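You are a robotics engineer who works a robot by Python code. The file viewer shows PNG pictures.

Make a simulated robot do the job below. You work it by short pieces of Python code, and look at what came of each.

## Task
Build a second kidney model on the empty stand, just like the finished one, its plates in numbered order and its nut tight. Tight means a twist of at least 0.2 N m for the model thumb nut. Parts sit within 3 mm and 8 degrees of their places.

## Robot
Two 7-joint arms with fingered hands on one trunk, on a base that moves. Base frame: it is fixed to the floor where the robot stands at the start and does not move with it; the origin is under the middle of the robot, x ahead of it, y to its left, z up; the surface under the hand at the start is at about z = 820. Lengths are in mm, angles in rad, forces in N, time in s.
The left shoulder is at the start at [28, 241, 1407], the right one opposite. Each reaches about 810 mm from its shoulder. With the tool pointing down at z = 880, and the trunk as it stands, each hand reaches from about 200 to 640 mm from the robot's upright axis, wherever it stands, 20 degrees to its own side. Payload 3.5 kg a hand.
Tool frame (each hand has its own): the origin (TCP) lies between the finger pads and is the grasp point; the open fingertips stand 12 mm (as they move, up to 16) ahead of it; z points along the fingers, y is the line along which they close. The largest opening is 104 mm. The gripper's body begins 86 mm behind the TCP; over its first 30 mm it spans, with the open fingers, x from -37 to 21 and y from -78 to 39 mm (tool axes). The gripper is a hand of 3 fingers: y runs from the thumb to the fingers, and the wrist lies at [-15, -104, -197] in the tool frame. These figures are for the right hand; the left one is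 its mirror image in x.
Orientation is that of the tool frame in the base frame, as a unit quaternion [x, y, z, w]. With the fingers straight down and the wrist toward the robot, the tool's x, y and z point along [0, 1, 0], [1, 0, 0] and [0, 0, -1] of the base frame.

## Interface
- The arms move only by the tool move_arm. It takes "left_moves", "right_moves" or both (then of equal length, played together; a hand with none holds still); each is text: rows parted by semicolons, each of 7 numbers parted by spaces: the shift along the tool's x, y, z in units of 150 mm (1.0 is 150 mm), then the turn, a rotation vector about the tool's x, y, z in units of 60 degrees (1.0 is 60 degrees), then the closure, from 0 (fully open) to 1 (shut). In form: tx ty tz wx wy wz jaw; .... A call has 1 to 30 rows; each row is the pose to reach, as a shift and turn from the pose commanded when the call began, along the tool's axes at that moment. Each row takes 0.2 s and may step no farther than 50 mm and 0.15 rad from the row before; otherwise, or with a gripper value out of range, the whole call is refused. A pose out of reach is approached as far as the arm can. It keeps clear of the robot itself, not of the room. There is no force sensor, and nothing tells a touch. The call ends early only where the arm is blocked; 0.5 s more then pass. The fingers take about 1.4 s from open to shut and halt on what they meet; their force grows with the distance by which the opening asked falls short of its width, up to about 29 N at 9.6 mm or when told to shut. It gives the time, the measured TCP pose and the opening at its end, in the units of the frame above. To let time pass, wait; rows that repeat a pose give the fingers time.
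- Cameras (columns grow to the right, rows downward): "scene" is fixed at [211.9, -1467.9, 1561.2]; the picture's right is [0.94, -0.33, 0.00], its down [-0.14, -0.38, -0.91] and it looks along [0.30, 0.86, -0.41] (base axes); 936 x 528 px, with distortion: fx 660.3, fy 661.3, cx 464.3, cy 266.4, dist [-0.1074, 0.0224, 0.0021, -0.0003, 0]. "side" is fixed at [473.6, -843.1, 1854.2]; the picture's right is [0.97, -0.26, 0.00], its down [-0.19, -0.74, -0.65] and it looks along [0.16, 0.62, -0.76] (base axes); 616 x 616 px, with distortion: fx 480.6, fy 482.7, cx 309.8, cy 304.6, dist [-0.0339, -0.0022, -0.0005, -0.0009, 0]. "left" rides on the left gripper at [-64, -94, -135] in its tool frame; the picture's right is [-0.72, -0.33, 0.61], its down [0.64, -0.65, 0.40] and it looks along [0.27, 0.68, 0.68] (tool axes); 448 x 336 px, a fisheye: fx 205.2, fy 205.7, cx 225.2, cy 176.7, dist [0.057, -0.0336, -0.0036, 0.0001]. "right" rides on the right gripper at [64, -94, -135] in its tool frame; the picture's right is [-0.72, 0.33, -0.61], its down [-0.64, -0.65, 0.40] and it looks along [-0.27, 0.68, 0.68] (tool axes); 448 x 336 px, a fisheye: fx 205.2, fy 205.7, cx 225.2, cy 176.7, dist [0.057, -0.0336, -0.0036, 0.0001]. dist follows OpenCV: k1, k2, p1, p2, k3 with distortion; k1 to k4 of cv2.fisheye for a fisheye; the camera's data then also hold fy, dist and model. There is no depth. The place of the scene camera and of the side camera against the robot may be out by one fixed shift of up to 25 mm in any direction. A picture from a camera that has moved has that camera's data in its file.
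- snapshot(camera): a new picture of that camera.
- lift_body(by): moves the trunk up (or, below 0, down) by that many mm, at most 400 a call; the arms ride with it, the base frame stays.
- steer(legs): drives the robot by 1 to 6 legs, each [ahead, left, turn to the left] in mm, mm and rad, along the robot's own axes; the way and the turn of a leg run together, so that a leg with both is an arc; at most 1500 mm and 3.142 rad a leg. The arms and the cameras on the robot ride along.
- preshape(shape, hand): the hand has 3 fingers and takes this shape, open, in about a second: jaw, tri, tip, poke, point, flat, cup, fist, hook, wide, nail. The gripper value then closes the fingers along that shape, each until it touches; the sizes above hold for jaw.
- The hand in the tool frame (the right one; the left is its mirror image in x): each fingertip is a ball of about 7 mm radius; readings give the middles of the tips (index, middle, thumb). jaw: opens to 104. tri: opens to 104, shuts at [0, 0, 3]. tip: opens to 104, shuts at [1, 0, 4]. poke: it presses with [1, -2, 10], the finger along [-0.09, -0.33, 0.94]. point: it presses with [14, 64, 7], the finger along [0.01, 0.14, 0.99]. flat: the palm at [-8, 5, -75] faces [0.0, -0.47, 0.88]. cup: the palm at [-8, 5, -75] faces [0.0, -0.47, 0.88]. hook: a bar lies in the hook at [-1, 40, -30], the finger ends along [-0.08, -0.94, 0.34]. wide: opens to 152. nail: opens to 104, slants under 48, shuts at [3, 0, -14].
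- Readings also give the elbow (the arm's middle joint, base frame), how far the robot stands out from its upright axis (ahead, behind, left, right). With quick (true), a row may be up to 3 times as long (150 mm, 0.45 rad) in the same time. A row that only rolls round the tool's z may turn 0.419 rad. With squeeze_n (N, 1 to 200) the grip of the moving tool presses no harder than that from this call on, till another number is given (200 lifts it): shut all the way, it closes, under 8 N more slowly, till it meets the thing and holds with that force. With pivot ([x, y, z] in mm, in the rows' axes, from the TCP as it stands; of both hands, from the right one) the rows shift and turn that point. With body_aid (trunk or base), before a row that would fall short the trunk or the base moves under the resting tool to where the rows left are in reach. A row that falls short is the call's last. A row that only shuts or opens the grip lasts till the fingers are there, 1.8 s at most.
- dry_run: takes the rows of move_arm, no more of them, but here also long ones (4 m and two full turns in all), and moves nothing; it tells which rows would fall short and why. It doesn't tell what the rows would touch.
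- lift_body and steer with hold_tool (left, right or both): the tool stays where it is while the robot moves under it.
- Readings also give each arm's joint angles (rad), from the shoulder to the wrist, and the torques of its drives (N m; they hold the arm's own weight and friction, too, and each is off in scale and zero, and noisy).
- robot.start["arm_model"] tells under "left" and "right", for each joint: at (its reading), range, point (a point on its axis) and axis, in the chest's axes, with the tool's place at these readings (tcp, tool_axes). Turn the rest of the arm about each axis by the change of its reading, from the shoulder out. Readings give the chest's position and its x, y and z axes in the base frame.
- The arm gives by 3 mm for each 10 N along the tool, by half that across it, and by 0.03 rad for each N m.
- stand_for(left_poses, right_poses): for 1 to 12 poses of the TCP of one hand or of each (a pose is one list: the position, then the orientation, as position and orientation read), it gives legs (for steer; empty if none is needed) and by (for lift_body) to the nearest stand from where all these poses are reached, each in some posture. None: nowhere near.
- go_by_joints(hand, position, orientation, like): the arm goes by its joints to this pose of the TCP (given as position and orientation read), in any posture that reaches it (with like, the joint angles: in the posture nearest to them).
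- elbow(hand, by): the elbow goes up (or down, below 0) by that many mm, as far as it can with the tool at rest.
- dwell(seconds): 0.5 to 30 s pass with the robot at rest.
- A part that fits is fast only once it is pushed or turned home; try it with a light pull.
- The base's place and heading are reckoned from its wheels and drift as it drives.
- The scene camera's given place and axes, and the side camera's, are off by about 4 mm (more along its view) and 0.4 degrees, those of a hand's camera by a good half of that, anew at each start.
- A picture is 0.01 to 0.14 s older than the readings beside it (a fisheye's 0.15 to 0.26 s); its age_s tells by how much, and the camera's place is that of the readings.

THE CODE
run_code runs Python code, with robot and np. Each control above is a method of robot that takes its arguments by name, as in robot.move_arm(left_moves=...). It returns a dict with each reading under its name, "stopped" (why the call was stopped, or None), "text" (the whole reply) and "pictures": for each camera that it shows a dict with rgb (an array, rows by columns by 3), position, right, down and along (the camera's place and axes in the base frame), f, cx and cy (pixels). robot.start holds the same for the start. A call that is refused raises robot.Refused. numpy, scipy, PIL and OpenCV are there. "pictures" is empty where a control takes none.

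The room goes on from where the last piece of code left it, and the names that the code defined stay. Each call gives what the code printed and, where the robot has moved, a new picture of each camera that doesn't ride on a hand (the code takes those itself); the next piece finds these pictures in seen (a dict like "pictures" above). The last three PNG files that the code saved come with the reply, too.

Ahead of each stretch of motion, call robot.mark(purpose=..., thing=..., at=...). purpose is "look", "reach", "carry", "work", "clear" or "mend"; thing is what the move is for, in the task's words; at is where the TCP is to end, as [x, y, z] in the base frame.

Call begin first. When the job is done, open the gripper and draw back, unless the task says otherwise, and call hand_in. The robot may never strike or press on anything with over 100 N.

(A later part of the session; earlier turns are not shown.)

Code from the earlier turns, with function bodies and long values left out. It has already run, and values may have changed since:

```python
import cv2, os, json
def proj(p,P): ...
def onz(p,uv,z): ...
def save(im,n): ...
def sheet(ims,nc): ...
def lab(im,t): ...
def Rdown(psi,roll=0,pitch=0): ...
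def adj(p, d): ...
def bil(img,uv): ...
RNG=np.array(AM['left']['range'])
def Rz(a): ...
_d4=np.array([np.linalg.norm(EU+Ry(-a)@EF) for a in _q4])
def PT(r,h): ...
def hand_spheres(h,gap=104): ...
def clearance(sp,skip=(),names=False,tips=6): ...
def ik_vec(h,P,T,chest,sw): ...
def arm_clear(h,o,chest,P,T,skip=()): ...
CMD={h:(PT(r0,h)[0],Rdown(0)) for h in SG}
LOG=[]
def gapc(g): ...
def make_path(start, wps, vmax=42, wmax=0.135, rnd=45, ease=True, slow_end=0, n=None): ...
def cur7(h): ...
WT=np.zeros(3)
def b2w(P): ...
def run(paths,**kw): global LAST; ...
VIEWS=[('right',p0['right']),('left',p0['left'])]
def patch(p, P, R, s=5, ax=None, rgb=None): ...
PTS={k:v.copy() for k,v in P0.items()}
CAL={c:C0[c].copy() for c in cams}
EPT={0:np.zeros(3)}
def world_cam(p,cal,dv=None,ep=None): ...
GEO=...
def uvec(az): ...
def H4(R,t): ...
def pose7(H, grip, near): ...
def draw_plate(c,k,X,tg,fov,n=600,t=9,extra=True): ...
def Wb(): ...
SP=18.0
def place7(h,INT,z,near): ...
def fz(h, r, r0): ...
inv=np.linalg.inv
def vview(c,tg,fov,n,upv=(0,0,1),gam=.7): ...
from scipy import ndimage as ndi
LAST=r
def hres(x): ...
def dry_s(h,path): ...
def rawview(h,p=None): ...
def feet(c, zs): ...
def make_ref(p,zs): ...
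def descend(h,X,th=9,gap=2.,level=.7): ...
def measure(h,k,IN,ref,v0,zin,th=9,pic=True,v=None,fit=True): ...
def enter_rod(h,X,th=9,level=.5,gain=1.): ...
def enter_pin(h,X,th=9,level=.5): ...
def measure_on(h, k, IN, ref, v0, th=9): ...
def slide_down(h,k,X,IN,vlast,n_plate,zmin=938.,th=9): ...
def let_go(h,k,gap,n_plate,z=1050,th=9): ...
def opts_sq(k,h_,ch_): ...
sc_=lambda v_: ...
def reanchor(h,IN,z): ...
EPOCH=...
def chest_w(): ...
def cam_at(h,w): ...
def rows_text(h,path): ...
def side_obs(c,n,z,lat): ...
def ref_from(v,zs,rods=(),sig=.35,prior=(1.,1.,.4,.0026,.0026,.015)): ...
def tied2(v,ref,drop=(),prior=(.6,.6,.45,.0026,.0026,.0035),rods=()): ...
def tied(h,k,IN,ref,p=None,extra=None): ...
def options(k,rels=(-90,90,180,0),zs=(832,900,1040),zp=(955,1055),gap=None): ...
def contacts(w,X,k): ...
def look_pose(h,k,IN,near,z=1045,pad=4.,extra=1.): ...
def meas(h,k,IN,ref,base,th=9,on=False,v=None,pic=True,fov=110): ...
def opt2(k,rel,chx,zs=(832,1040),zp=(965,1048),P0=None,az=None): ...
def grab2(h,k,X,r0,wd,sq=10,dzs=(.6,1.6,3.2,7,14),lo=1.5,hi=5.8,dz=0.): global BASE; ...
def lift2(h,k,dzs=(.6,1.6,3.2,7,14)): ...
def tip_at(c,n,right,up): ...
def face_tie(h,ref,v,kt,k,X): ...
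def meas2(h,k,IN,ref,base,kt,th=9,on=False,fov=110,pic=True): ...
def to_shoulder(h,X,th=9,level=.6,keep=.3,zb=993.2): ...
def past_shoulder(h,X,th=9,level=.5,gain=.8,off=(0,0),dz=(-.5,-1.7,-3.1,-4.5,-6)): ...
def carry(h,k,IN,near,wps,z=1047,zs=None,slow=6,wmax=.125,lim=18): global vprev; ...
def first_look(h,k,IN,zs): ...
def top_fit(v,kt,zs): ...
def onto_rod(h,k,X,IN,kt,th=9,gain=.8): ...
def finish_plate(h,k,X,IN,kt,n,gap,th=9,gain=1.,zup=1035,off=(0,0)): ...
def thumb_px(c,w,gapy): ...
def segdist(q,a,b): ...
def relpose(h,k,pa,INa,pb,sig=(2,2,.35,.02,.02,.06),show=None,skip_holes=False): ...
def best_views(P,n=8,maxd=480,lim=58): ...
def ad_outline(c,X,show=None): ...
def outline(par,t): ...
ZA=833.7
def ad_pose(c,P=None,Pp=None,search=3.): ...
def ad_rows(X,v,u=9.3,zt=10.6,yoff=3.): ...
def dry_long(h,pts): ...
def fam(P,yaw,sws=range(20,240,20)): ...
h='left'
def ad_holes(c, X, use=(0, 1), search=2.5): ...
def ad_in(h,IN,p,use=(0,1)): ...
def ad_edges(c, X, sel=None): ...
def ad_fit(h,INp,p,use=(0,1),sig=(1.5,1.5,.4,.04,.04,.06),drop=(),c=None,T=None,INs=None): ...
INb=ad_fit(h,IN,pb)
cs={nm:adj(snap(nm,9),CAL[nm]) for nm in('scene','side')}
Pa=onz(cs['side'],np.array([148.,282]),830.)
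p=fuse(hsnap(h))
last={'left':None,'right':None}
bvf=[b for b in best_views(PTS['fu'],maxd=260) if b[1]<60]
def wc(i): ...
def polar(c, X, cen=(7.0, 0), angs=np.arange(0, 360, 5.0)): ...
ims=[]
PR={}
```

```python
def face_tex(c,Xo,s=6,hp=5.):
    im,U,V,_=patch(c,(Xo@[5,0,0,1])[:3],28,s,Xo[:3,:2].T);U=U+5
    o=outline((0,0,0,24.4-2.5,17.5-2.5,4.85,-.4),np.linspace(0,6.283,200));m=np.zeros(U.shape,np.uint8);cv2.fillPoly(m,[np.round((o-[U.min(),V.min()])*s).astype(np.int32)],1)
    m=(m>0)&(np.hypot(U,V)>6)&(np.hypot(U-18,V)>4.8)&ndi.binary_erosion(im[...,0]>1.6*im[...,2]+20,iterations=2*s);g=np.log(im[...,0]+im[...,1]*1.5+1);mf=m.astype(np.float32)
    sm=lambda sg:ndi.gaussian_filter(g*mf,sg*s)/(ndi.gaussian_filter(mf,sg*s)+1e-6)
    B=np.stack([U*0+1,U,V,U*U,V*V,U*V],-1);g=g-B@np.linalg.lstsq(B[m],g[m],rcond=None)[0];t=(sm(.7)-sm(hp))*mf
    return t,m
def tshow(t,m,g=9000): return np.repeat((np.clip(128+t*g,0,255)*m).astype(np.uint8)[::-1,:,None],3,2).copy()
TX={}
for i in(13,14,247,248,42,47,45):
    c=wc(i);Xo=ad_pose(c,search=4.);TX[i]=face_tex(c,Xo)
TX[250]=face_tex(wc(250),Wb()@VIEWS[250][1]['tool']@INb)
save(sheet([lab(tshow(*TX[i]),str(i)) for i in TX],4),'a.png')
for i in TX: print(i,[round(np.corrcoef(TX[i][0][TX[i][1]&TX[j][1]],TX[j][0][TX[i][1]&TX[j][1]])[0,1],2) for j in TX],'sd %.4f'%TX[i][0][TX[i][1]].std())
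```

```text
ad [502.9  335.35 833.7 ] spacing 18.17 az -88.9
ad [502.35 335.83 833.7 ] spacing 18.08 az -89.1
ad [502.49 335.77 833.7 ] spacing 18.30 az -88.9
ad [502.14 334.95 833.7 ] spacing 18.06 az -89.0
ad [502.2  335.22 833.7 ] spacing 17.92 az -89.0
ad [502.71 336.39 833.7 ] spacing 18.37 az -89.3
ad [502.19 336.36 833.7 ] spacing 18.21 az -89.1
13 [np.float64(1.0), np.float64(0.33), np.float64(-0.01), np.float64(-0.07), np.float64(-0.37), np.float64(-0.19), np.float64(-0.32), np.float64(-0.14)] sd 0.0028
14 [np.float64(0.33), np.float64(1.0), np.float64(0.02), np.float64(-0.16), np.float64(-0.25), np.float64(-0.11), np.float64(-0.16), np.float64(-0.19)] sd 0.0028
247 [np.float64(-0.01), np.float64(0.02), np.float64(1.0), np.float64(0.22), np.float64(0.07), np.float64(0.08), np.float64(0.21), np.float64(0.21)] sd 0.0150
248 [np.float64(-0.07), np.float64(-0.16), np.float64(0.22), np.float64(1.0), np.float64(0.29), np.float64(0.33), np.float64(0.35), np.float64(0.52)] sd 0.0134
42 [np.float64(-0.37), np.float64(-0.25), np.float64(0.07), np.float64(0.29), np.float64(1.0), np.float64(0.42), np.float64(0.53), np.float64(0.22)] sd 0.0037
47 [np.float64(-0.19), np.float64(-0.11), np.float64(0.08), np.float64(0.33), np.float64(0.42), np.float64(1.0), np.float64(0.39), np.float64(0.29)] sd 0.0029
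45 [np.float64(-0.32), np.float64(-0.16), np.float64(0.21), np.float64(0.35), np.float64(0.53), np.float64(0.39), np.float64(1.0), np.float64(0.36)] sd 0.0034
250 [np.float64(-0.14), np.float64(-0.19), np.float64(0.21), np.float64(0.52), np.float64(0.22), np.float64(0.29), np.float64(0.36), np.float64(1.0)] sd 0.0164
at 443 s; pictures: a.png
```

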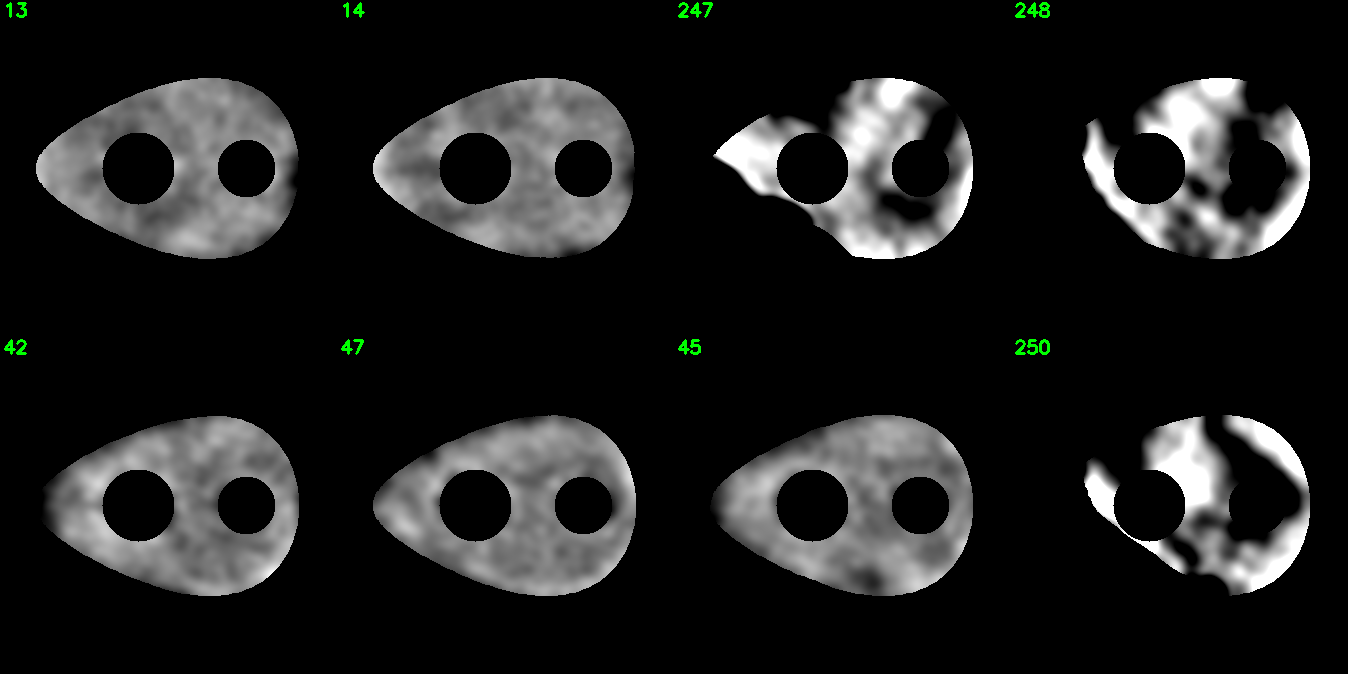

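```python
c0s=adj(robot.start['pictures']['side'],CAL['side']);c0c=adj(robot.start['pictures']['scene'],CAL['scene'])
cn=world_cam(p,CAL[h],None,EPT[EPOCH]);vDrop=dict(c=cn,p=p)
Pm_=onz(cs['side'],proj(cs['side'],Pa),ZA)
ims=[]
for cc,P in((c0s,PTS['ad']+[0,-5,0]),(cs['side'],Pm_),(cn,Pm_),(c0c,PTS['ad']+[0,-5,0]),(cs['scene'],Pm_),(cn,np.array([360,-65,992.]))):
    im,U,V,_=patch(cc,P,36,8);ims.append(np.clip(im[::-1],0,255).astype(np.uint8));m=(im[...,0]>1.6*im[...,2]+20);br=im[...,0]>np.percentile(im[...,0][m],70);col=np.median(im[m&br],0);bg=np.median(im[~ndi.binary_dilation(m,iterations=60)],0);print(col.round(0),(col/col[0]).round(3),bg.round(0),(col/bg).round(3))
save(sheet(ims,3),'a.png');print(Pm_)
```

```text
[225. 152.  53.] [1.    0.676 0.233] [159. 149. 136.] [1.414 1.023 0.385]
[248. 169.  57.] [1.    0.684 0.23 ] [183. 171. 159.] [1.355 0.989 0.359]
[214. 157.  62.] [1.    0.732 0.29 ] [168. 167. 163.] [1.275 0.94  0.382]
[178. 128.  64.] [1.    0.72  0.362] [147. 137. 128.] [1.212 0.934 0.506]
[203. 148.  67.] [1.    0.729 0.328] [168. 157. 145.] [1.213 0.946 0.459]
[193. 150.  65.] [1.    0.779 0.339] [52. 51. 46.] [3.698 2.954 1.42 ]
[251.627 178.523 833.7  ]
at 443 s; pictures: a.png
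```

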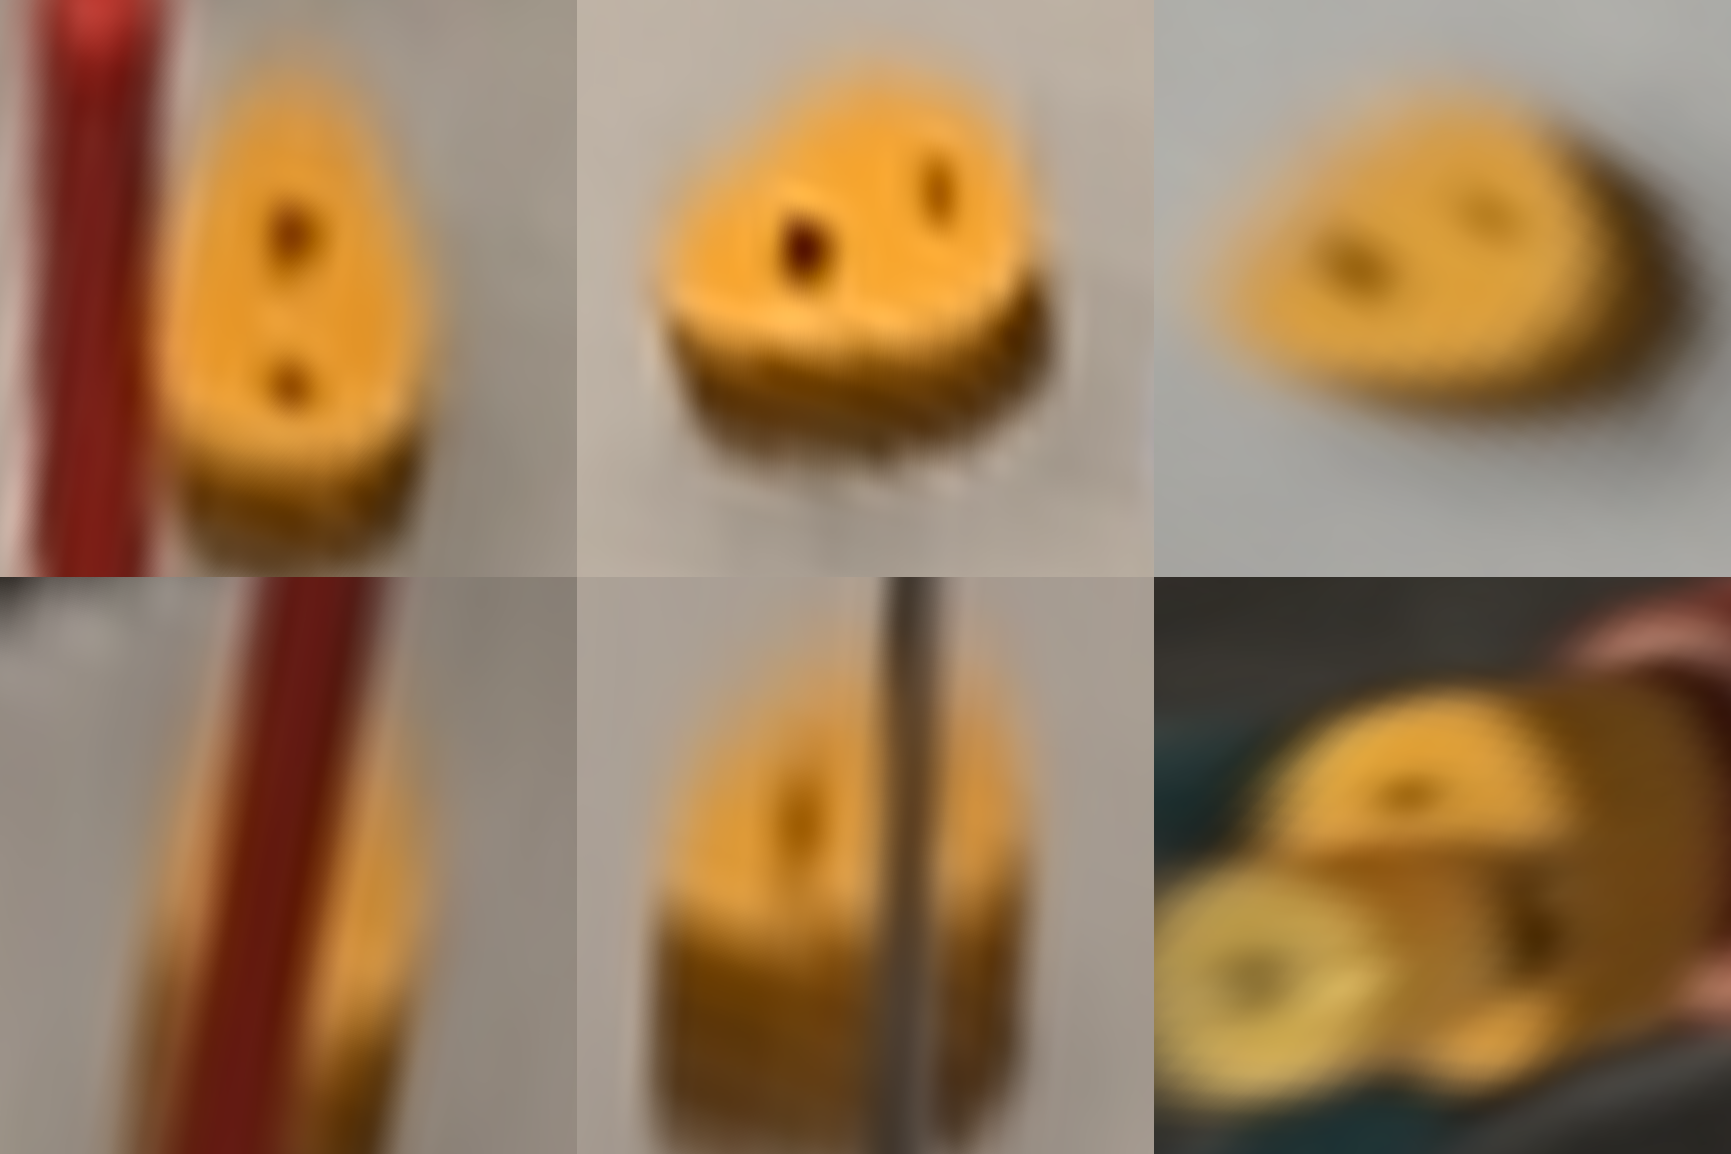

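```python
def fam_q(o,flip):
    q=o['q'].copy()
    if flip: q[...,4]=(q[...,4]+2*np.pi)%(2*np.pi)-np.pi;q[...,5]*=-1;q[...,6]=(q[...,6]+2*np.pi)%(2*np.pi)-np.pi
    mar=np.minimum(q-RNG[:,0],RNG[:,1]-q).min(-1);mar[(o['d']<_d4[-1])|(o['d']>_d4[0])]=-1;return q,mar
SWS=np.arange(-40,181,10)
def feas(h,ws,flip,ch_=None,skip=(),pr=True,world=False):
    ch_=ch_ or chest_w();ws=np.atleast_2d(np.array(ws,float));P=ws[:,:3] if world else b2w(ws[:,:3]);Rw=np.eye(3) if world else Rz(WT[2]);T=np.array([Rw@Rdown(*w[3:6]) for w in ws]);o=ik_vec(h,P,T,ch_,np.radians(SWS));q,mar=fam_q(o,flip);cl,ct=arm_clear(h,o,ch_,P,T,skip);out=[]
    for i,w in enumerate(ws):
        ok=(mar[i]>.03)&(ct[i]>0);j=np.argmax(np.where(ok,np.minimum(mar[i],.4)+np.minimum(cl[i],60)/300-abs(SWS-55)/1000,-9));hs=hand_spheres(h,104*(1-w[6]));hc=clearance(np.c_[P[i]+hs[:,:3]@T[i].T,hs[:,3]],skip,True)
        out.append((ok,mar[i,j] if ok.any() else -1,hc[0]))
        if pr: print(w[:4].round(0),'sw',(SWS[ok].min(),SWS[ok].max()) if ok.any() else None,'best %d mar %.2f arm %d torso %d'%(SWS[j],mar[i,j],cl[i,j],ct[i,j]),q[i,j].round(1),'hand %d %s'%hc)
    return out
print(WT)
for flip,pairs in((1,[(-265,-180),(-247,-162),(-157,-72)]),(0,[(-49,36),(-157,-72)])):
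    for a,b in pairs:
        feas(h,[[253,187,832,a,0,0,.55],[253,187,1040,a,0,0,.55],[594,-70,1040,b,0,0,.7],[594,-70,990,b,0,0,.7]],flip,skip=('rod','pin','stack2'));print()
```

```text
[ 8.328 -4.49  -0.008]
[ 253.  187.  832. -265.] sw (np.int64(70), np.int64(180)) best 70 mar 0.20 arm 101 torso 22 [-0.9 -0.1  0.3  2.   2.7  1.4 -1. ] hand 41 sblue
[ 253.  187. 1040. -265.] sw None best -40 mar -1.00 arm 151 torso -26 [ 0.8 -0.6  2.5  2.5  3.   0.9  3.1] hand 147 sblue
[ 594.  -70. 1040. -180.] sw (np.int64(70), np.int64(130)) best 110 mar 0.46 arm 116 torso 255 [ 1.5  0.8 -2.   1.2 -1.   1.5  0.8] hand 63 stack
[ 594.  -70.  990. -180.] sw (np.int64(60), np.int64(140)) best 100 mar 0.42 arm 118 torso 244 [ 1.2  0.8 -1.7  1.1 -1.2  1.6  0.8] hand 14 stack

[ 253.  187.  832. -247.] sw (np.int64(50), np.int64(180)) best 170 mar 0.39 arm 72 torso 87 [ 0.5  1.1 -2.1  2.  -2.5  1.2  0.9] hand 26 sblue
[ 253.  187. 1040. -247.] sw None best -40 mar -1.00 arm 157 torso -64 [ 0.5 -0.7  2.   2.5  2.5  1.2 -2.4] hand 146 sblue
[ 594.  -70. 1040. -162.] sw (np.int64(60), np.int64(130)) best 90 mar 0.42 arm 109 torso 262 [ 1.2  1.  -1.4  1.3 -1.2  1.6  1.1] hand 63 stack
[ 594.  -70.  990. -162.] sw (np.int64(50), np.int64(130)) best 90 mar 0.46 arm 111 torso 250 [ 1.1  0.9 -1.4  1.1 -1.2  1.5  1. ] hand 15 stack

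[ 253.  187.  832. -157.] sw (np.int64(-40), np.int64(180)) best 80 mar 0.33 arm 123 torso 129 [-0.8  0.3  0.4  1.7 -2.2  1.6  0.5] hand 54 rack
[ 253.  187. 1040. -157.] sw None best -40 mar -0.12 arm 57 torso 50 [ 0.6 -0.1  1.9  2.4  1.8  2.1 -1.6] hand 164 yel2
[ 594.  -70. 1040.  -72.] sw (np.int64(-10), np.int64(110)) best 40 mar 0.41 arm 130 torso 199 [ 0.   0.7  0.2  1.9 -2.1  1.4  2.6] hand 64 stack
[594. -70. 990. -72.] sw (np.int64(-20), np.int64(120)) best 50 mar 0.44 arm 138 torso 214 [-0.   0.7  0.   1.8 -2.1  1.2  2.6] hand 16 stack

[253. 187. 832. -49.] sw (np.int64(80), np.int64(110)) best 90 mar 0.22 arm 149 torso 40 [-0.9 -0.2  0.8  1.7  1.5 -1.  -1.8] hand 52 rack
[ 253.  187. 1040.  -49.] sw None best -40 mar -0.66 arm 93 torso 142 [ 0.5  0.4  2.5  2.3 -0.8 -2.7  2.9] hand 144 sblue
[ 594.  -70. 1040.   36.] sw (np.int64(0), np.int64(120)) best 110 mar 0.42 arm 179 torso 189 [ 1.6  0.9 -2.1  2.   0.9 -1.6  2.5] hand 64 stack
[594. -70. 990.  36.] sw (np.int64(0), np.int64(130)) best 110 mar 0.46 arm 183 torso 190 [ 1.4  0.9 -2.1  1.9  0.8 -1.5  2.5] hand 16 stack

[ 253.  187.  832. -157.] sw (np.int64(-40), np.int64(180)) best 80 mar 0.33 arm 123 torso 129 [-0.8  0.3  0.4  1.7  0.9 -1.6 -2.6] hand 54 rack
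[ 253.  187. 1040. -157.] sw None best -40 mar -0.12 arm 57 torso 50 [ 0.6 -0.1  1.9  2.4 -1.3 -2.1  1.5] hand 164 yel2
[ 594.  -70. 1040.  -72.] sw (np.int64(-10), np.int64(110)) best 50 mar 0.59 arm 147 torso 227 [ 0.   0.8  0.1  1.9  1.1 -1.3 -0.5] hand 64 stack
[594. -70. 990. -72.] sw (np.int64(-40), np.int64(120)) best 50 mar 0.70 arm 138 torso 214 [-0.   0.7  0.   1.8  1.1 -1.2 -0.6] hand 16 stack
at 443 s; pictures: none, as the robot has not moved
```

```python
prs=np.mean([PR[13],PR[14]],0);prs=(prs+np.roll(prs[::-1],1))/2;co=np.fft.rfft(prs)/72;co[9:]=0;aa_=np.linspace(0,2*np.pi,1440,endpoint=False);rf=np.fft.irfft(co,1440)*1440
ADO=np.c_[7+rf*np.cos(aa_),rf*np.sin(aa_)];print(ADO.min(0),ADO.max(0),ADO[ADO[:,1].argmax()])
from scipy.optimize import minimize
def gripE(x,yaw0,cl,F=None,kx=2.,ky=(2.5,2.5,4.),kp=6.):
    # x: object x,y,yaw; fingers as springs in series with the pads
    R=Rz(np.radians(yaw0)+x[2]/20)[:2,:2];O=(ADO-[7,0])@R.T+x[:2];E=0;out=[]
    for (fx,s),k_ in zip(((-6,1),(11,1),(0,-1)),ky):
        t=np.array([fx,s*cl]);d=O-t;i=np.hypot(*d.T).argmin();js=[(i+j)%1440 for j in range(-12,13)];dd=np.hypot(*d[js].T);pc=np.polyfit(np.arange(-12,13),dd,2);dm=pc[2]-pc[1]**2/4/pc[0];n=d[i]/np.hypot(*d[i]);ke=1/(n[0]**2/kx+n[1]**2/k_+1/kp);pen=max(6.5-dm,0);E+=.5*ke*pen**2;out.append((ke*pen,n))
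    return E if F is None else out
def stab(yaw0,x0=0.,F=5):
    R=Rz(np.radians(yaw0))[:2,:2];O=(ADO-[7,0])@R.T+[x0,0];top=np.mean([(O[:,1]+np.sqrt(np.maximum(42-(O[:,0]-f)**2,0))-1e3*(np.abs(O[:,0]-f)>6.4)).max() for f in(-6,11)]);bot=(-O[:,1]+np.sqrt(np.maximum(42-O[:,0]**2,0))-1e3*(np.abs(O[:,0])>6.4)).max()
    cl=(top+bot)/2-F*.36;x=np.array([x0,(bot-top)/2,0]);f=lambda z:gripE(z,yaw0,cl)
    for it in range(8):
        hh=.3;I3=np.eye(3)*hh;g=np.array([(f(x+e)-f(x-e))/2/hh for e in I3]);H=np.array([[(f(x+a+b)-f(x+a-b)-f(x-a+b)+f(x-a-b))/4/hh/hh for b in I3] for a in I3]);st=-np.linalg.solve(H,g);x=x+st*min(1,1.5/np.abs(st).max())
    o=gripE(x,yaw0,cl,1);return x,np.linalg.eigvalsh(H),[(round(a,1),int(np.degrees(np.arcsin(n[0])))) for a,n in o],2*cl-13,np.abs(g).max()
# yaw0: direction of the pin in the tool's x-y plane, from +x toward +y
for y0 in(-90,0,20,35,50,90,130,145,160,180,200,215,-20,-35):
    for x0 in(-3,3):
        x,ev,o,g,gr=stab(y0,x0);print(y0,'-> dir %.0f'%(y0+np.degrees(x[2]/20)),'centre',x[:2].round(1),'eig',ev.round(2),o,'gap %.0f'%g,'' if gr<.05 else 'no eq')
```

```text
[-19.444 -16.886] [28.448 16.886] [11.683 16.886]
-90 -> dir -84 centre [-3.  -1.9] eig [-2.17  0.1   3.94] [(np.float64(8.3), 6), (np.float64(0.0), -51), (np.float64(8.1), -7)] gap 39 no eq
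-90 -> dir -90 centre [ 2.7 -0.9] eig [-0.04  2.27  4.12] [(np.float64(2.4), 41), (np.float64(2.8), -40), (np.float64(3.9), 3)] gap 41 
0 -> dir 8 centre [-7.6 -0.3] eig [-0.3   0.13  4.37] [(np.float64(4.5), 8), (np.float64(0.0), -32), (np.float64(4.5), -7)] gap 29 
0 -> dir 3 centre [-5.1  0.1] eig [-0.14  0.22  5.78] [(np.float64(4.8), 12), (np.float64(2.0), -24), (np.float64(6.5), -1)] gap 28 no eq
20 -> dir 7 centre [-4.8 -0.1] eig [0.06 0.2  5.38] [(np.float64(3.2), 13), (np.float64(1.1), -24), (np.float64(4.1), -1)] gap 30 no eq
20 -> dir 11 centre [-6.3 -0.4] eig [-0.02  0.18  5.71] [(np.float64(4.2), 11), (np.float64(0.5), -30), (np.float64(4.4), -6)] gap 29 no eq
35 -> dir 9 centre [-3.5 -0.3] eig [0.03 0.27 5.67] [(np.float64(1.4), 16), (np.float64(1.1), -20), (np.float64(2.5), 0)] gap 31 no eq
35 -> dir 1 centre [-2.8  0.5] eig [-0.05  0.12  4.9 ] [(np.float64(1.0), 14), (np.float64(0.5), -17), (np.float64(1.0), 3)] gap 32 no eq
50 -> dir 20 centre [-3.6 -0.9] eig [0.08 0.32 3.59] [(np.float64(0.1), 17), (np.float64(0.0), -23), (np.float64(0.2), -5)] gap 33 
50 -> dir 40 centre [-1.8 -1.2] eig [0.05 0.14 1.87] [(np.float64(0.0), 24), (np.float64(0.0), -26), (np.float64(0.0), -16)] gap 36 
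90 -> dir 97 centre [-3.3  2.9] eig [-1.3   0.03  4.15] [(np.float64(5.4), 6), (np.float64(0.0), -36), (np.float64(5.4), -5)] gap 42 
90 -> dir 88 centre [0.3 2.7] eig [-1.1  -0.23  5.57] [(np.float64(3.9), 10), (np.float64(1.6), -21), (np.float64(5.3), 0)] gap 43 
130 -> dir 139 centre [-3.5  2.4] eig [-8.65  3.43 19.39] [(np.float64(10.9), 0), (np.float64(0.0), -44), (np.float64(0.0), 16)] gap 34 no eq
130 -> dir 149 centre [ 7.8 -1.9] eig [-0.02  0.04  1.78] [(np.float64(0.0), 26), (np.float64(0.0), -21), (np.float64(0.0), 16)] gap 33 
145 -> dir 144 centre [-2.5  0.6] eig [-15.73  -0.5    1.59] [(np.float64(10.9), -11), (np.float64(0.0), -42), (np.float64(4.5), 12)] gap 30 no eq
145 -> dir 179 centre [6.1 0.4] eig [-0.01  0.22  5.87] [(np.float64(2.0), 14), (np.float64(0.9), -16), (np.float64(2.6), 3)] gap 31 no eq
160 -> dir 179 centre [3.5 0.2] eig [-0.28  0.45  5.87] [(np.float64(5.5), 9), (np.float64(2.0), -18), (np.float64(7.3), -2)] gap 27 
160 -> dir 183 centre [2.7 0.5] eig [-0.15  0.35  5.76] [(np.float64(4.1), 8), (np.float64(0.7), -16), (np.float64(4.8), -4)] gap 29 
180 -> dir 179 centre [3.7 0.1] eig [-0.38  0.4   5.77] [(np.float64(5.8), 9), (np.float64(2.3), -18), (np.float64(7.9), -2)] gap 27 
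180 -> dir 182 centre [2.9 0.4] eig [-0.2   0.32  5.79] [(np.float64(4.3), 8), (np.float64(0.9), -16), (np.float64(5.2), -4)] gap 29 
200 -> dir 183 centre [2.6 0.5] eig [-0.17  0.34  5.7 ] [(np.float64(4.0), 8), (np.float64(0.7), -16), (np.float64(4.6), -4)] gap 29 
200 -> dir 187 centre [1.7 0.8] eig [-0.13  0.25  5.04] [(np.float64(3.0), 8), (np.float64(0.0), -14), (np.float64(3.1), -7)] gap 30 
215 -> dir 197 centre [3.  1.6] eig [-0.    0.63  5.74] [(np.float64(0.8), 12), (np.float64(1.4), -6), (np.float64(1.1), -7)] gap 33 no eq
215 -> dir 187 centre [11.5  0.4] eig [-0.03  0.12  3.3 ] [(np.float64(0.0), 24), (np.float64(0.3), -5), (np.float64(0.2), 11)] gap 33 no eq
-20 -> dir 8 centre [-7.6 -0.4] eig [-0.29  0.09  4.34] [(np.float64(3.7), 8), (np.float64(0.0), -31), (np.float64(3.7), -7)] gap 30 no eq
-20 -> dir -6 centre [-2.5  1. ] eig [0.01 0.3  5.86] [(np.float64(3.6), 10), (np.float64(2.1), -19), (np.float64(4.4), 5)] gap 29 no eq
-35 -> dir -3 centre [-9.   0.4] eig [-0.17  0.08  4.45] [(np.float64(2.3), 2), (np.float64(0.0), -30), (np.float64(2.1), -6)] gap 31 no eq
-35 -> dir -9 centre [-8.3  1. ] eig [-0.15  0.19  4.38] [(np.float64(2.5), 2), (np.float64(0.0), -28), (np.float64(1.9), -4)] gap 32 no eq
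at 443 s; pictures: none, as the robot has not moved
```

```python
Xn=ad_pose(cs['side'],np.array([243.9,183.5,ZA]),np.array([260.6,191,ZA]),search=2.);Xn2=ad_pose(cn,np.array([243,181,ZA]),np.array([259.6,188,ZA]),search=3.)
az=np.degrees(np.arctan2(Xn[1,0],Xn[0,0]));az2=np.degrees(np.arctan2(Xn2[1,0],Xn2[0,0]));Xn=H4(Rz(np.radians((az+az2)/2)),(Xn[:3,3]+Xn2[:3,3])/2)
INC=H4(np.array([[0,-1,0],[-1,0,0],[0,0,-1.]]),[2.5,3.0,-2.]);print(np.linalg.det(INC[:3,:3]))
def grip_pose(X,INx,near,gap,z=None,pitch=-.6):
    w=pose7(inv(Wb())@X@inv(INx),gapc(gap),near);w[4]=0;w[5]=pitch
    if z is not None: w[2]=z
    return w
wh=grip_pose(Xn,INC,-157,62,862);print(wh.round(1))
w0=cur7(h);path=make_path(w0,[[430,90,1030,-158,0,0,.6],[wh[0]+12,wh[1]-3,915,wh[3],0,0,wh[6]],wh],vmax=40,slow_end=4);print(len(path),dry_s(h,path))
_=feas(h,path[::2],1)
```

```text
ad [244.15 183.   833.7 ] spacing 18.30 az 24.9
ad [240.58 181.29 833.7 ] spacing 18.11 az 20.6
1.0
[ 234.3  192.1  862.  -156.8    0.    -0.6    0.4]
16 every row is in reach
[ 569.  -64. 1042. -159.] sw (np.int64(60), np.int64(130)) best 90 mar 0.43 arm 119 torso 267 [ 1.1  1.  -1.4  1.4 -1.1  1.6  1.2] hand 27 rod
[ 523.  -14. 1038. -158.] sw (np.int64(60), np.int64(120)) best 90 mar 0.48 arm 145 torso 287 [ 0.8  1.2 -1.1  1.7 -1.2  1.5  1.3] hand 68 pin
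[ 471.   44. 1034. -158.] sw (np.int64(60), np.int64(110)) best 90 mar 0.49 arm 180 torso 291 [-0.1  1.3 -0.3  1.9 -1.3  1.5  1.3] hand 95 sred
[ 416.   96. 1020. -158.] sw (np.int64(70), np.int64(100)) best 90 mar 0.34 arm 196 torso 272 [-0.8  1.2  0.4  2.1 -1.4  1.5  1.2] hand 61 sred
[ 356.  130.  984. -158.] sw (np.int64(70), np.int64(150)) best 80 mar 0.28 arm 161 torso 238 [-0.9  0.8  0.5  2.1 -1.7  1.7  1.1] hand 70 sred
[ 296.  162.  946. -157.] sw (np.int64(70), np.int64(170)) best 80 mar 0.19 arm 158 torso 186 [-1.   0.5  0.5  2.1 -1.9  1.8  0.8] hand 63 yel2
[ 246.  188.  903. -157.] sw (np.int64(-40), np.int64(100)) best 80 mar 0.19 arm 166 torso 135 [-1.   0.3  0.6  2.  -2.1  1.8  0.6] hand 83 rack
[ 235.  192.  867. -157.] sw (np.int64(-40), np.int64(180)) best 180 mar 0.63 arm 126 torso 228 [ 0.2  1.5 -1.8  1.9 -1.1  0.3  0.6] hand 76 rack
at 443 s; pictures: scene, side
```

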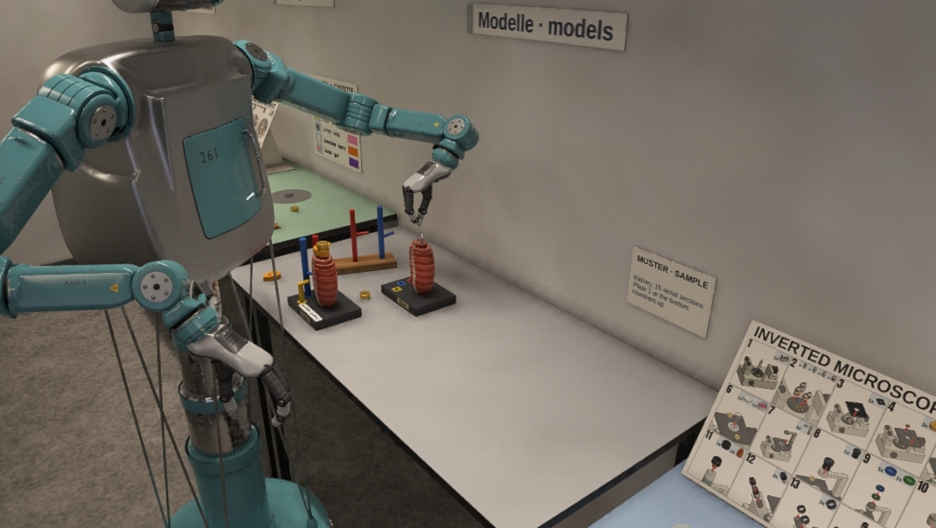

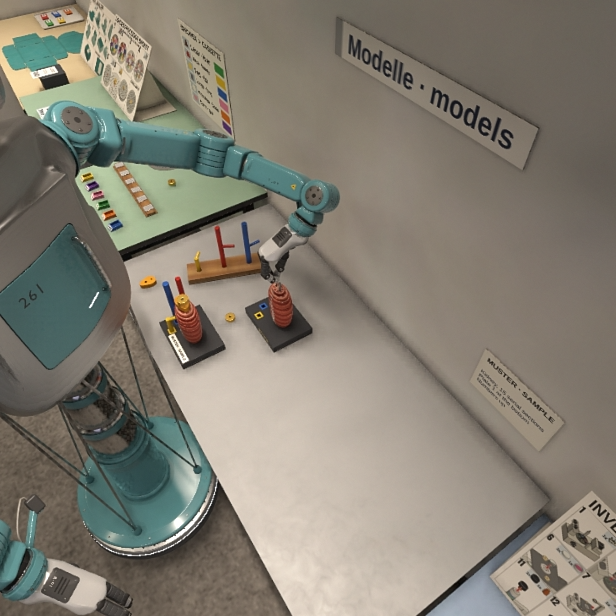

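```python
tgC=place7(h,INC,1045,-72);print(tgC.round(1));dn=wh.copy();dn[2]=831;tl=tgC.copy();tl[2]=990
d=dry_long(h,[path[5],path[11],wh,dn,[250,186,910,-150,0,0,1],[430,90,1035,-110,0,0,1],tgC,tl]);print(d)
if d.startswith('every'):
    robot.mark(purpose='mend',thing='adrenal gland',at=[float(x) for x in dn[:3]])
    r=run({h:path});v=rawview(h);X=ad_pose(v['c'],Xn[:3,3],(Xn@[18,0,0,1])[:3],search=5.)
    save(sheet([draw_plate(v['c'],'ad',X,X[:3,3],100,800,t=13,extra=False),vview(v['c'],X[:3,3],100,800)],2),'a.png');save(cv2.resize(v['p']['rgb'],None,fx=3,fy=3,interpolation=cv2.INTER_CUBIC),'b.png')
```

```text
[ 586.4  -67.8 1043.   -71.6    0.     0.     1. ]
every row is in reach
t446.7 left pos [233.9 193.8 860.6] err [-0.4  1.7 -1.4] rot err [ 0.04 -0.43 -0.11] gap 60.6 swivel 178 q [-0.19, 1.45, -1.36, 1.87, -1.23, 0.38, 0.69] tips [[-5.6, 38.1, 3.7], [11.3, 38.1, 4.2], [-0.1, -39.0, 3.0]]
ad [244.71 181.87 833.7 ] spacing 17.75 az 21.3
at 447 s; pictures: scene, side, a.png, b.png
```

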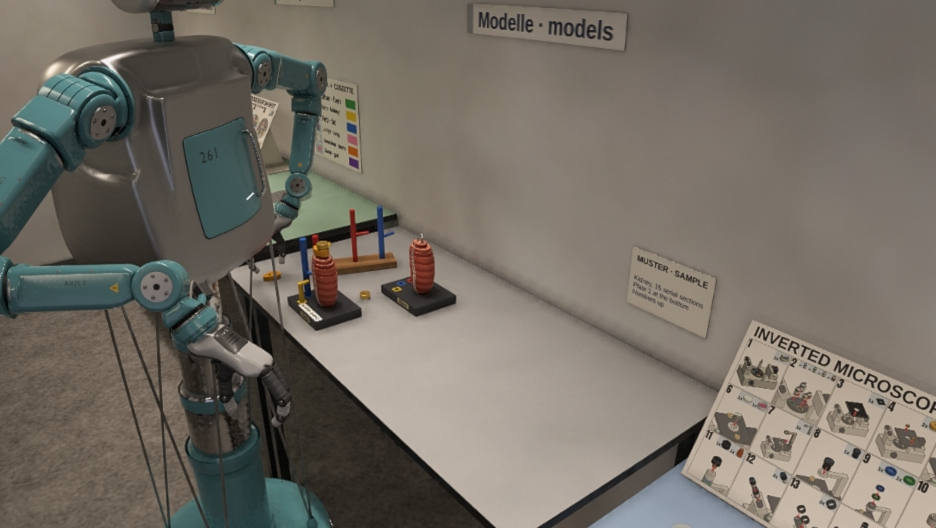

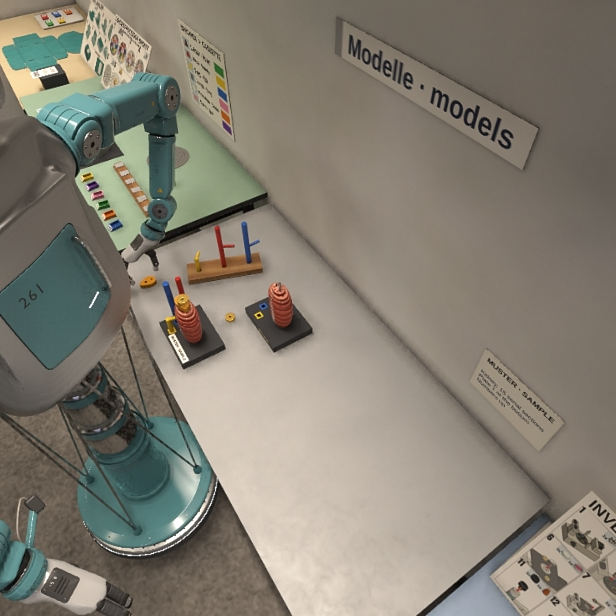

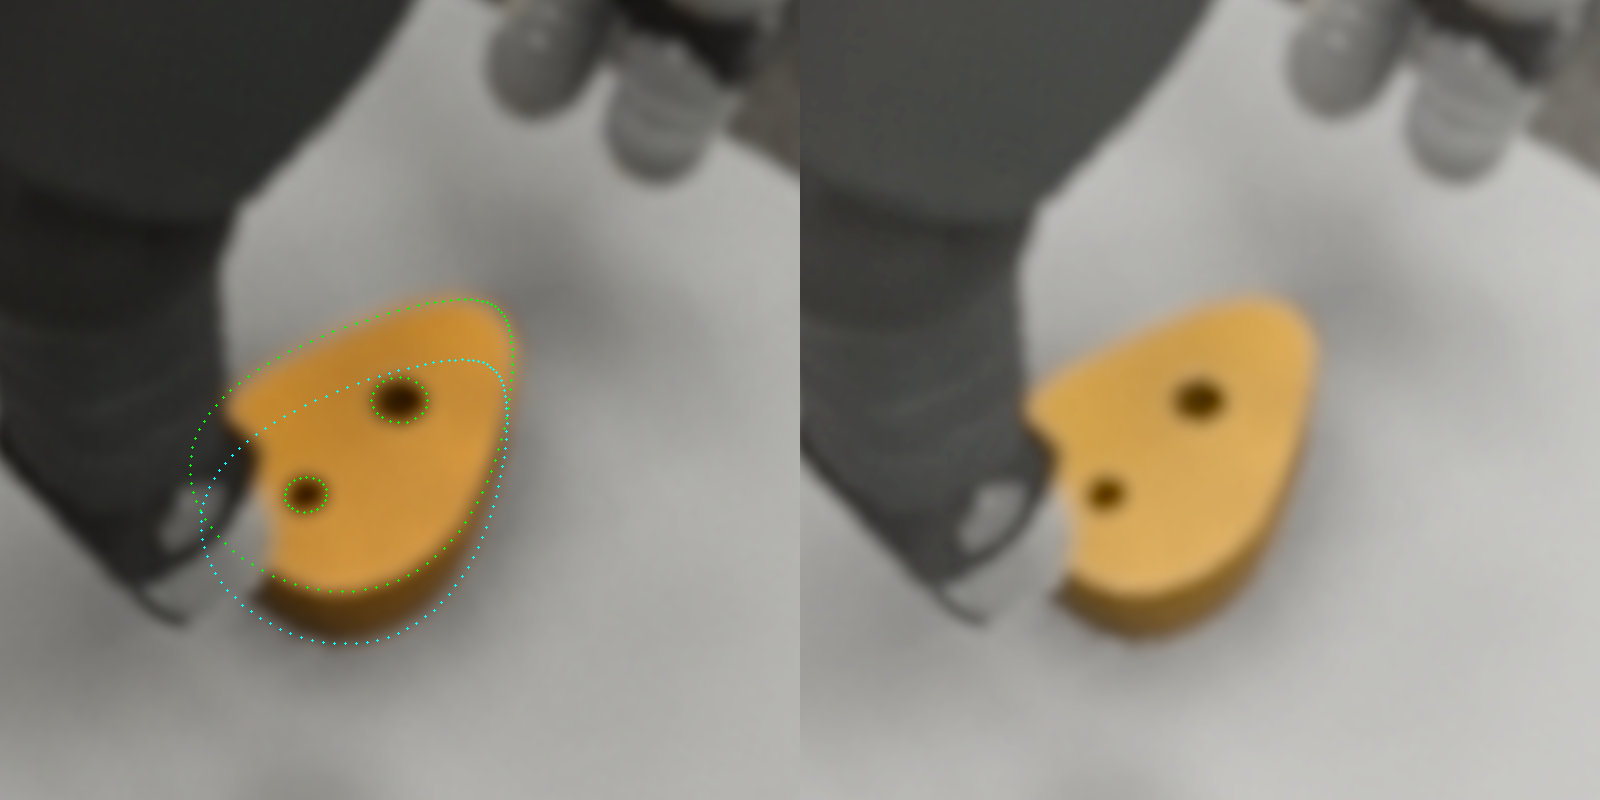

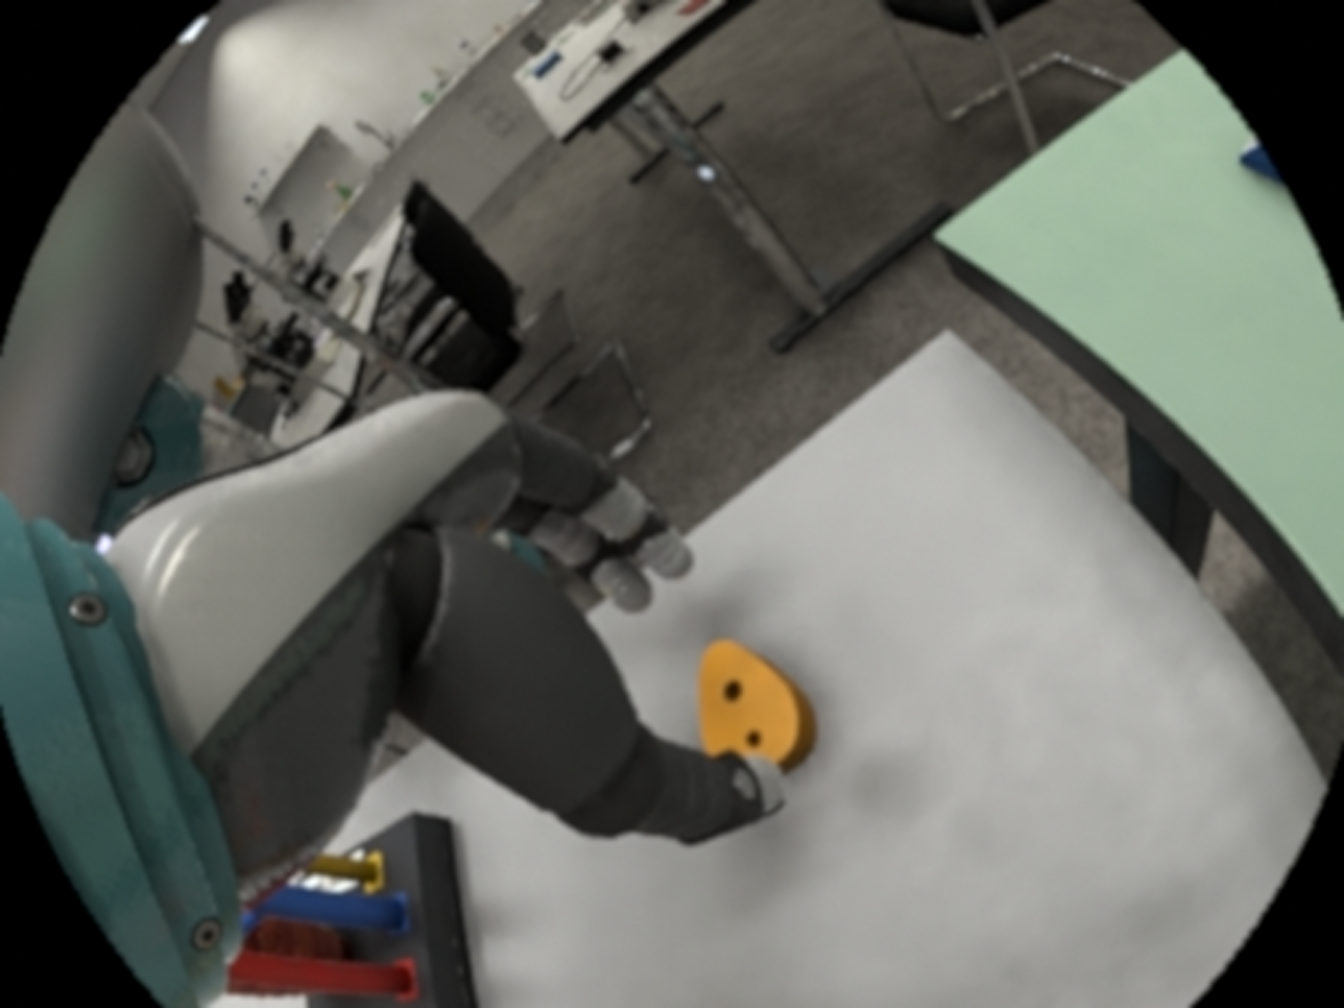

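```python
def hole_area(c,X):
    out=[]
    for u,R in((0,5.8),(SP,4.6)):
        im,U,V,_=patch(c,(X@[u,0,0,1])[:3],7.5,8,X[:3,:2].T);g=im[...,0];rr=np.hypot(U,V);bg=np.median(g[(rr>R)&(rr<R+1)]);lo=g[rr<2].min();out.append((round(2*np.sqrt((g[rr<R]<(bg+lo)/2).sum()/64/np.pi),2),round(lo/bg,2)))
    return out
print('now',hole_area(v['c'],X))
for i in(13,14,247,248): c=wc(i);print(i,hole_area(c,ad_pose(c,search=4.)))
INC=H4(Rz(np.radians(-3))@np.array([[0,-1,0],[-1,0,0],[0,0,-1.]]),[1.9,3.2,-2.]);print(INC.round(2))
wg=grip_pose(X,INC,-157,60,831.2);err=PT(LAST,h)[0]-CMD[h][0];wg[:2]-=.5*err[:2];w0=cur7(h)
rows=np.array([wg+np.r_[0,0,d,0,0,0,0] for d in(21,10.5,4,1.3,0)]);print(wg.round(1),contacts(wg,X,'ad'),dry_s(h,rows))
r0=LAST;r=run({h:rows});print(fz(h,r,r0))
v3=rawview(h);X3=ad_pose(v3['c'],X[:3,3],(X@[18,0,0,1])[:3]);J=inv(Wb()@v3['p']['tool'])@X3;print(J[:3,3],np.degrees(np.arctan2(J[0,0],-J[1,0])))
save(sheet([draw_plate(v3['c'],'ad',X3,X3[:3,3],100,800,t=13,extra=False),vview(v3['c'],X3[:3,3],100,800)],2),'a.png')
```

```text
now [(np.float64(5.92), np.float32(0.22)), (np.float64(4.3), np.float32(0.3))]
ad [502.9  335.35 833.7 ] spacing 18.17 az -88.9
13 [(np.float64(6.5), np.float32(0.25)), (np.float64(4.29), np.float32(0.23))]
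ad [502.35 335.83 833.7 ] spacing 18.08 az -89.1
14 [(np.float64(6.41), np.float32(0.21)), (np.float64(4.21), np.float32(0.21))]
ad [502.49 335.77 833.7 ] spacing 18.30 az -88.9
247 [(np.float64(6.34), np.float32(0.38)), (np.float64(4.51), np.float32(0.43))]
ad [502.14 334.95 833.7 ] spacing 18.06 az -89.0
248 [(np.float64(6.33), np.float32(0.35)), (np.float64(4.69), np.float32(0.43))]
[[-0.05 -1.    0.    1.9 ]
 [-1.    0.05  0.    3.2 ]
 [ 0.    0.   -1.   -2.  ]
 [ 0.    0.    0.    1.  ]]
[ 237.4  190.2  831.2 -161.2    0.    -0.6    0.4] [(np.float64(26.8), np.float64(-37.0)), (np.float64(25.4), np.float64(45.0)), (np.float64(-33.1), np.float64(-1.0))] every row is in reach
t448.1 left pos [237.8 192.4 831. ] err [ 0.4  2.2 -0.2] rot err [ 0.33 -0.38  0.  ] gap 59.7 swivel 173 q [-0.15, 1.34, -1.36, 1.76, -1.33, 0.45, 0.73] tips [[-5.7, 37.0, 3.5], [10.4, 36.1, 4.2], [-0.4, -38.3, 3.0]]
[0.5 1.  6.3]
ad [244.  181.3 833.7] spacing 18.22 az 21.4
[ 2.605  4.333 -2.317] -3.091114423163364
at 448 s; pictures: scene, side, a.png
```

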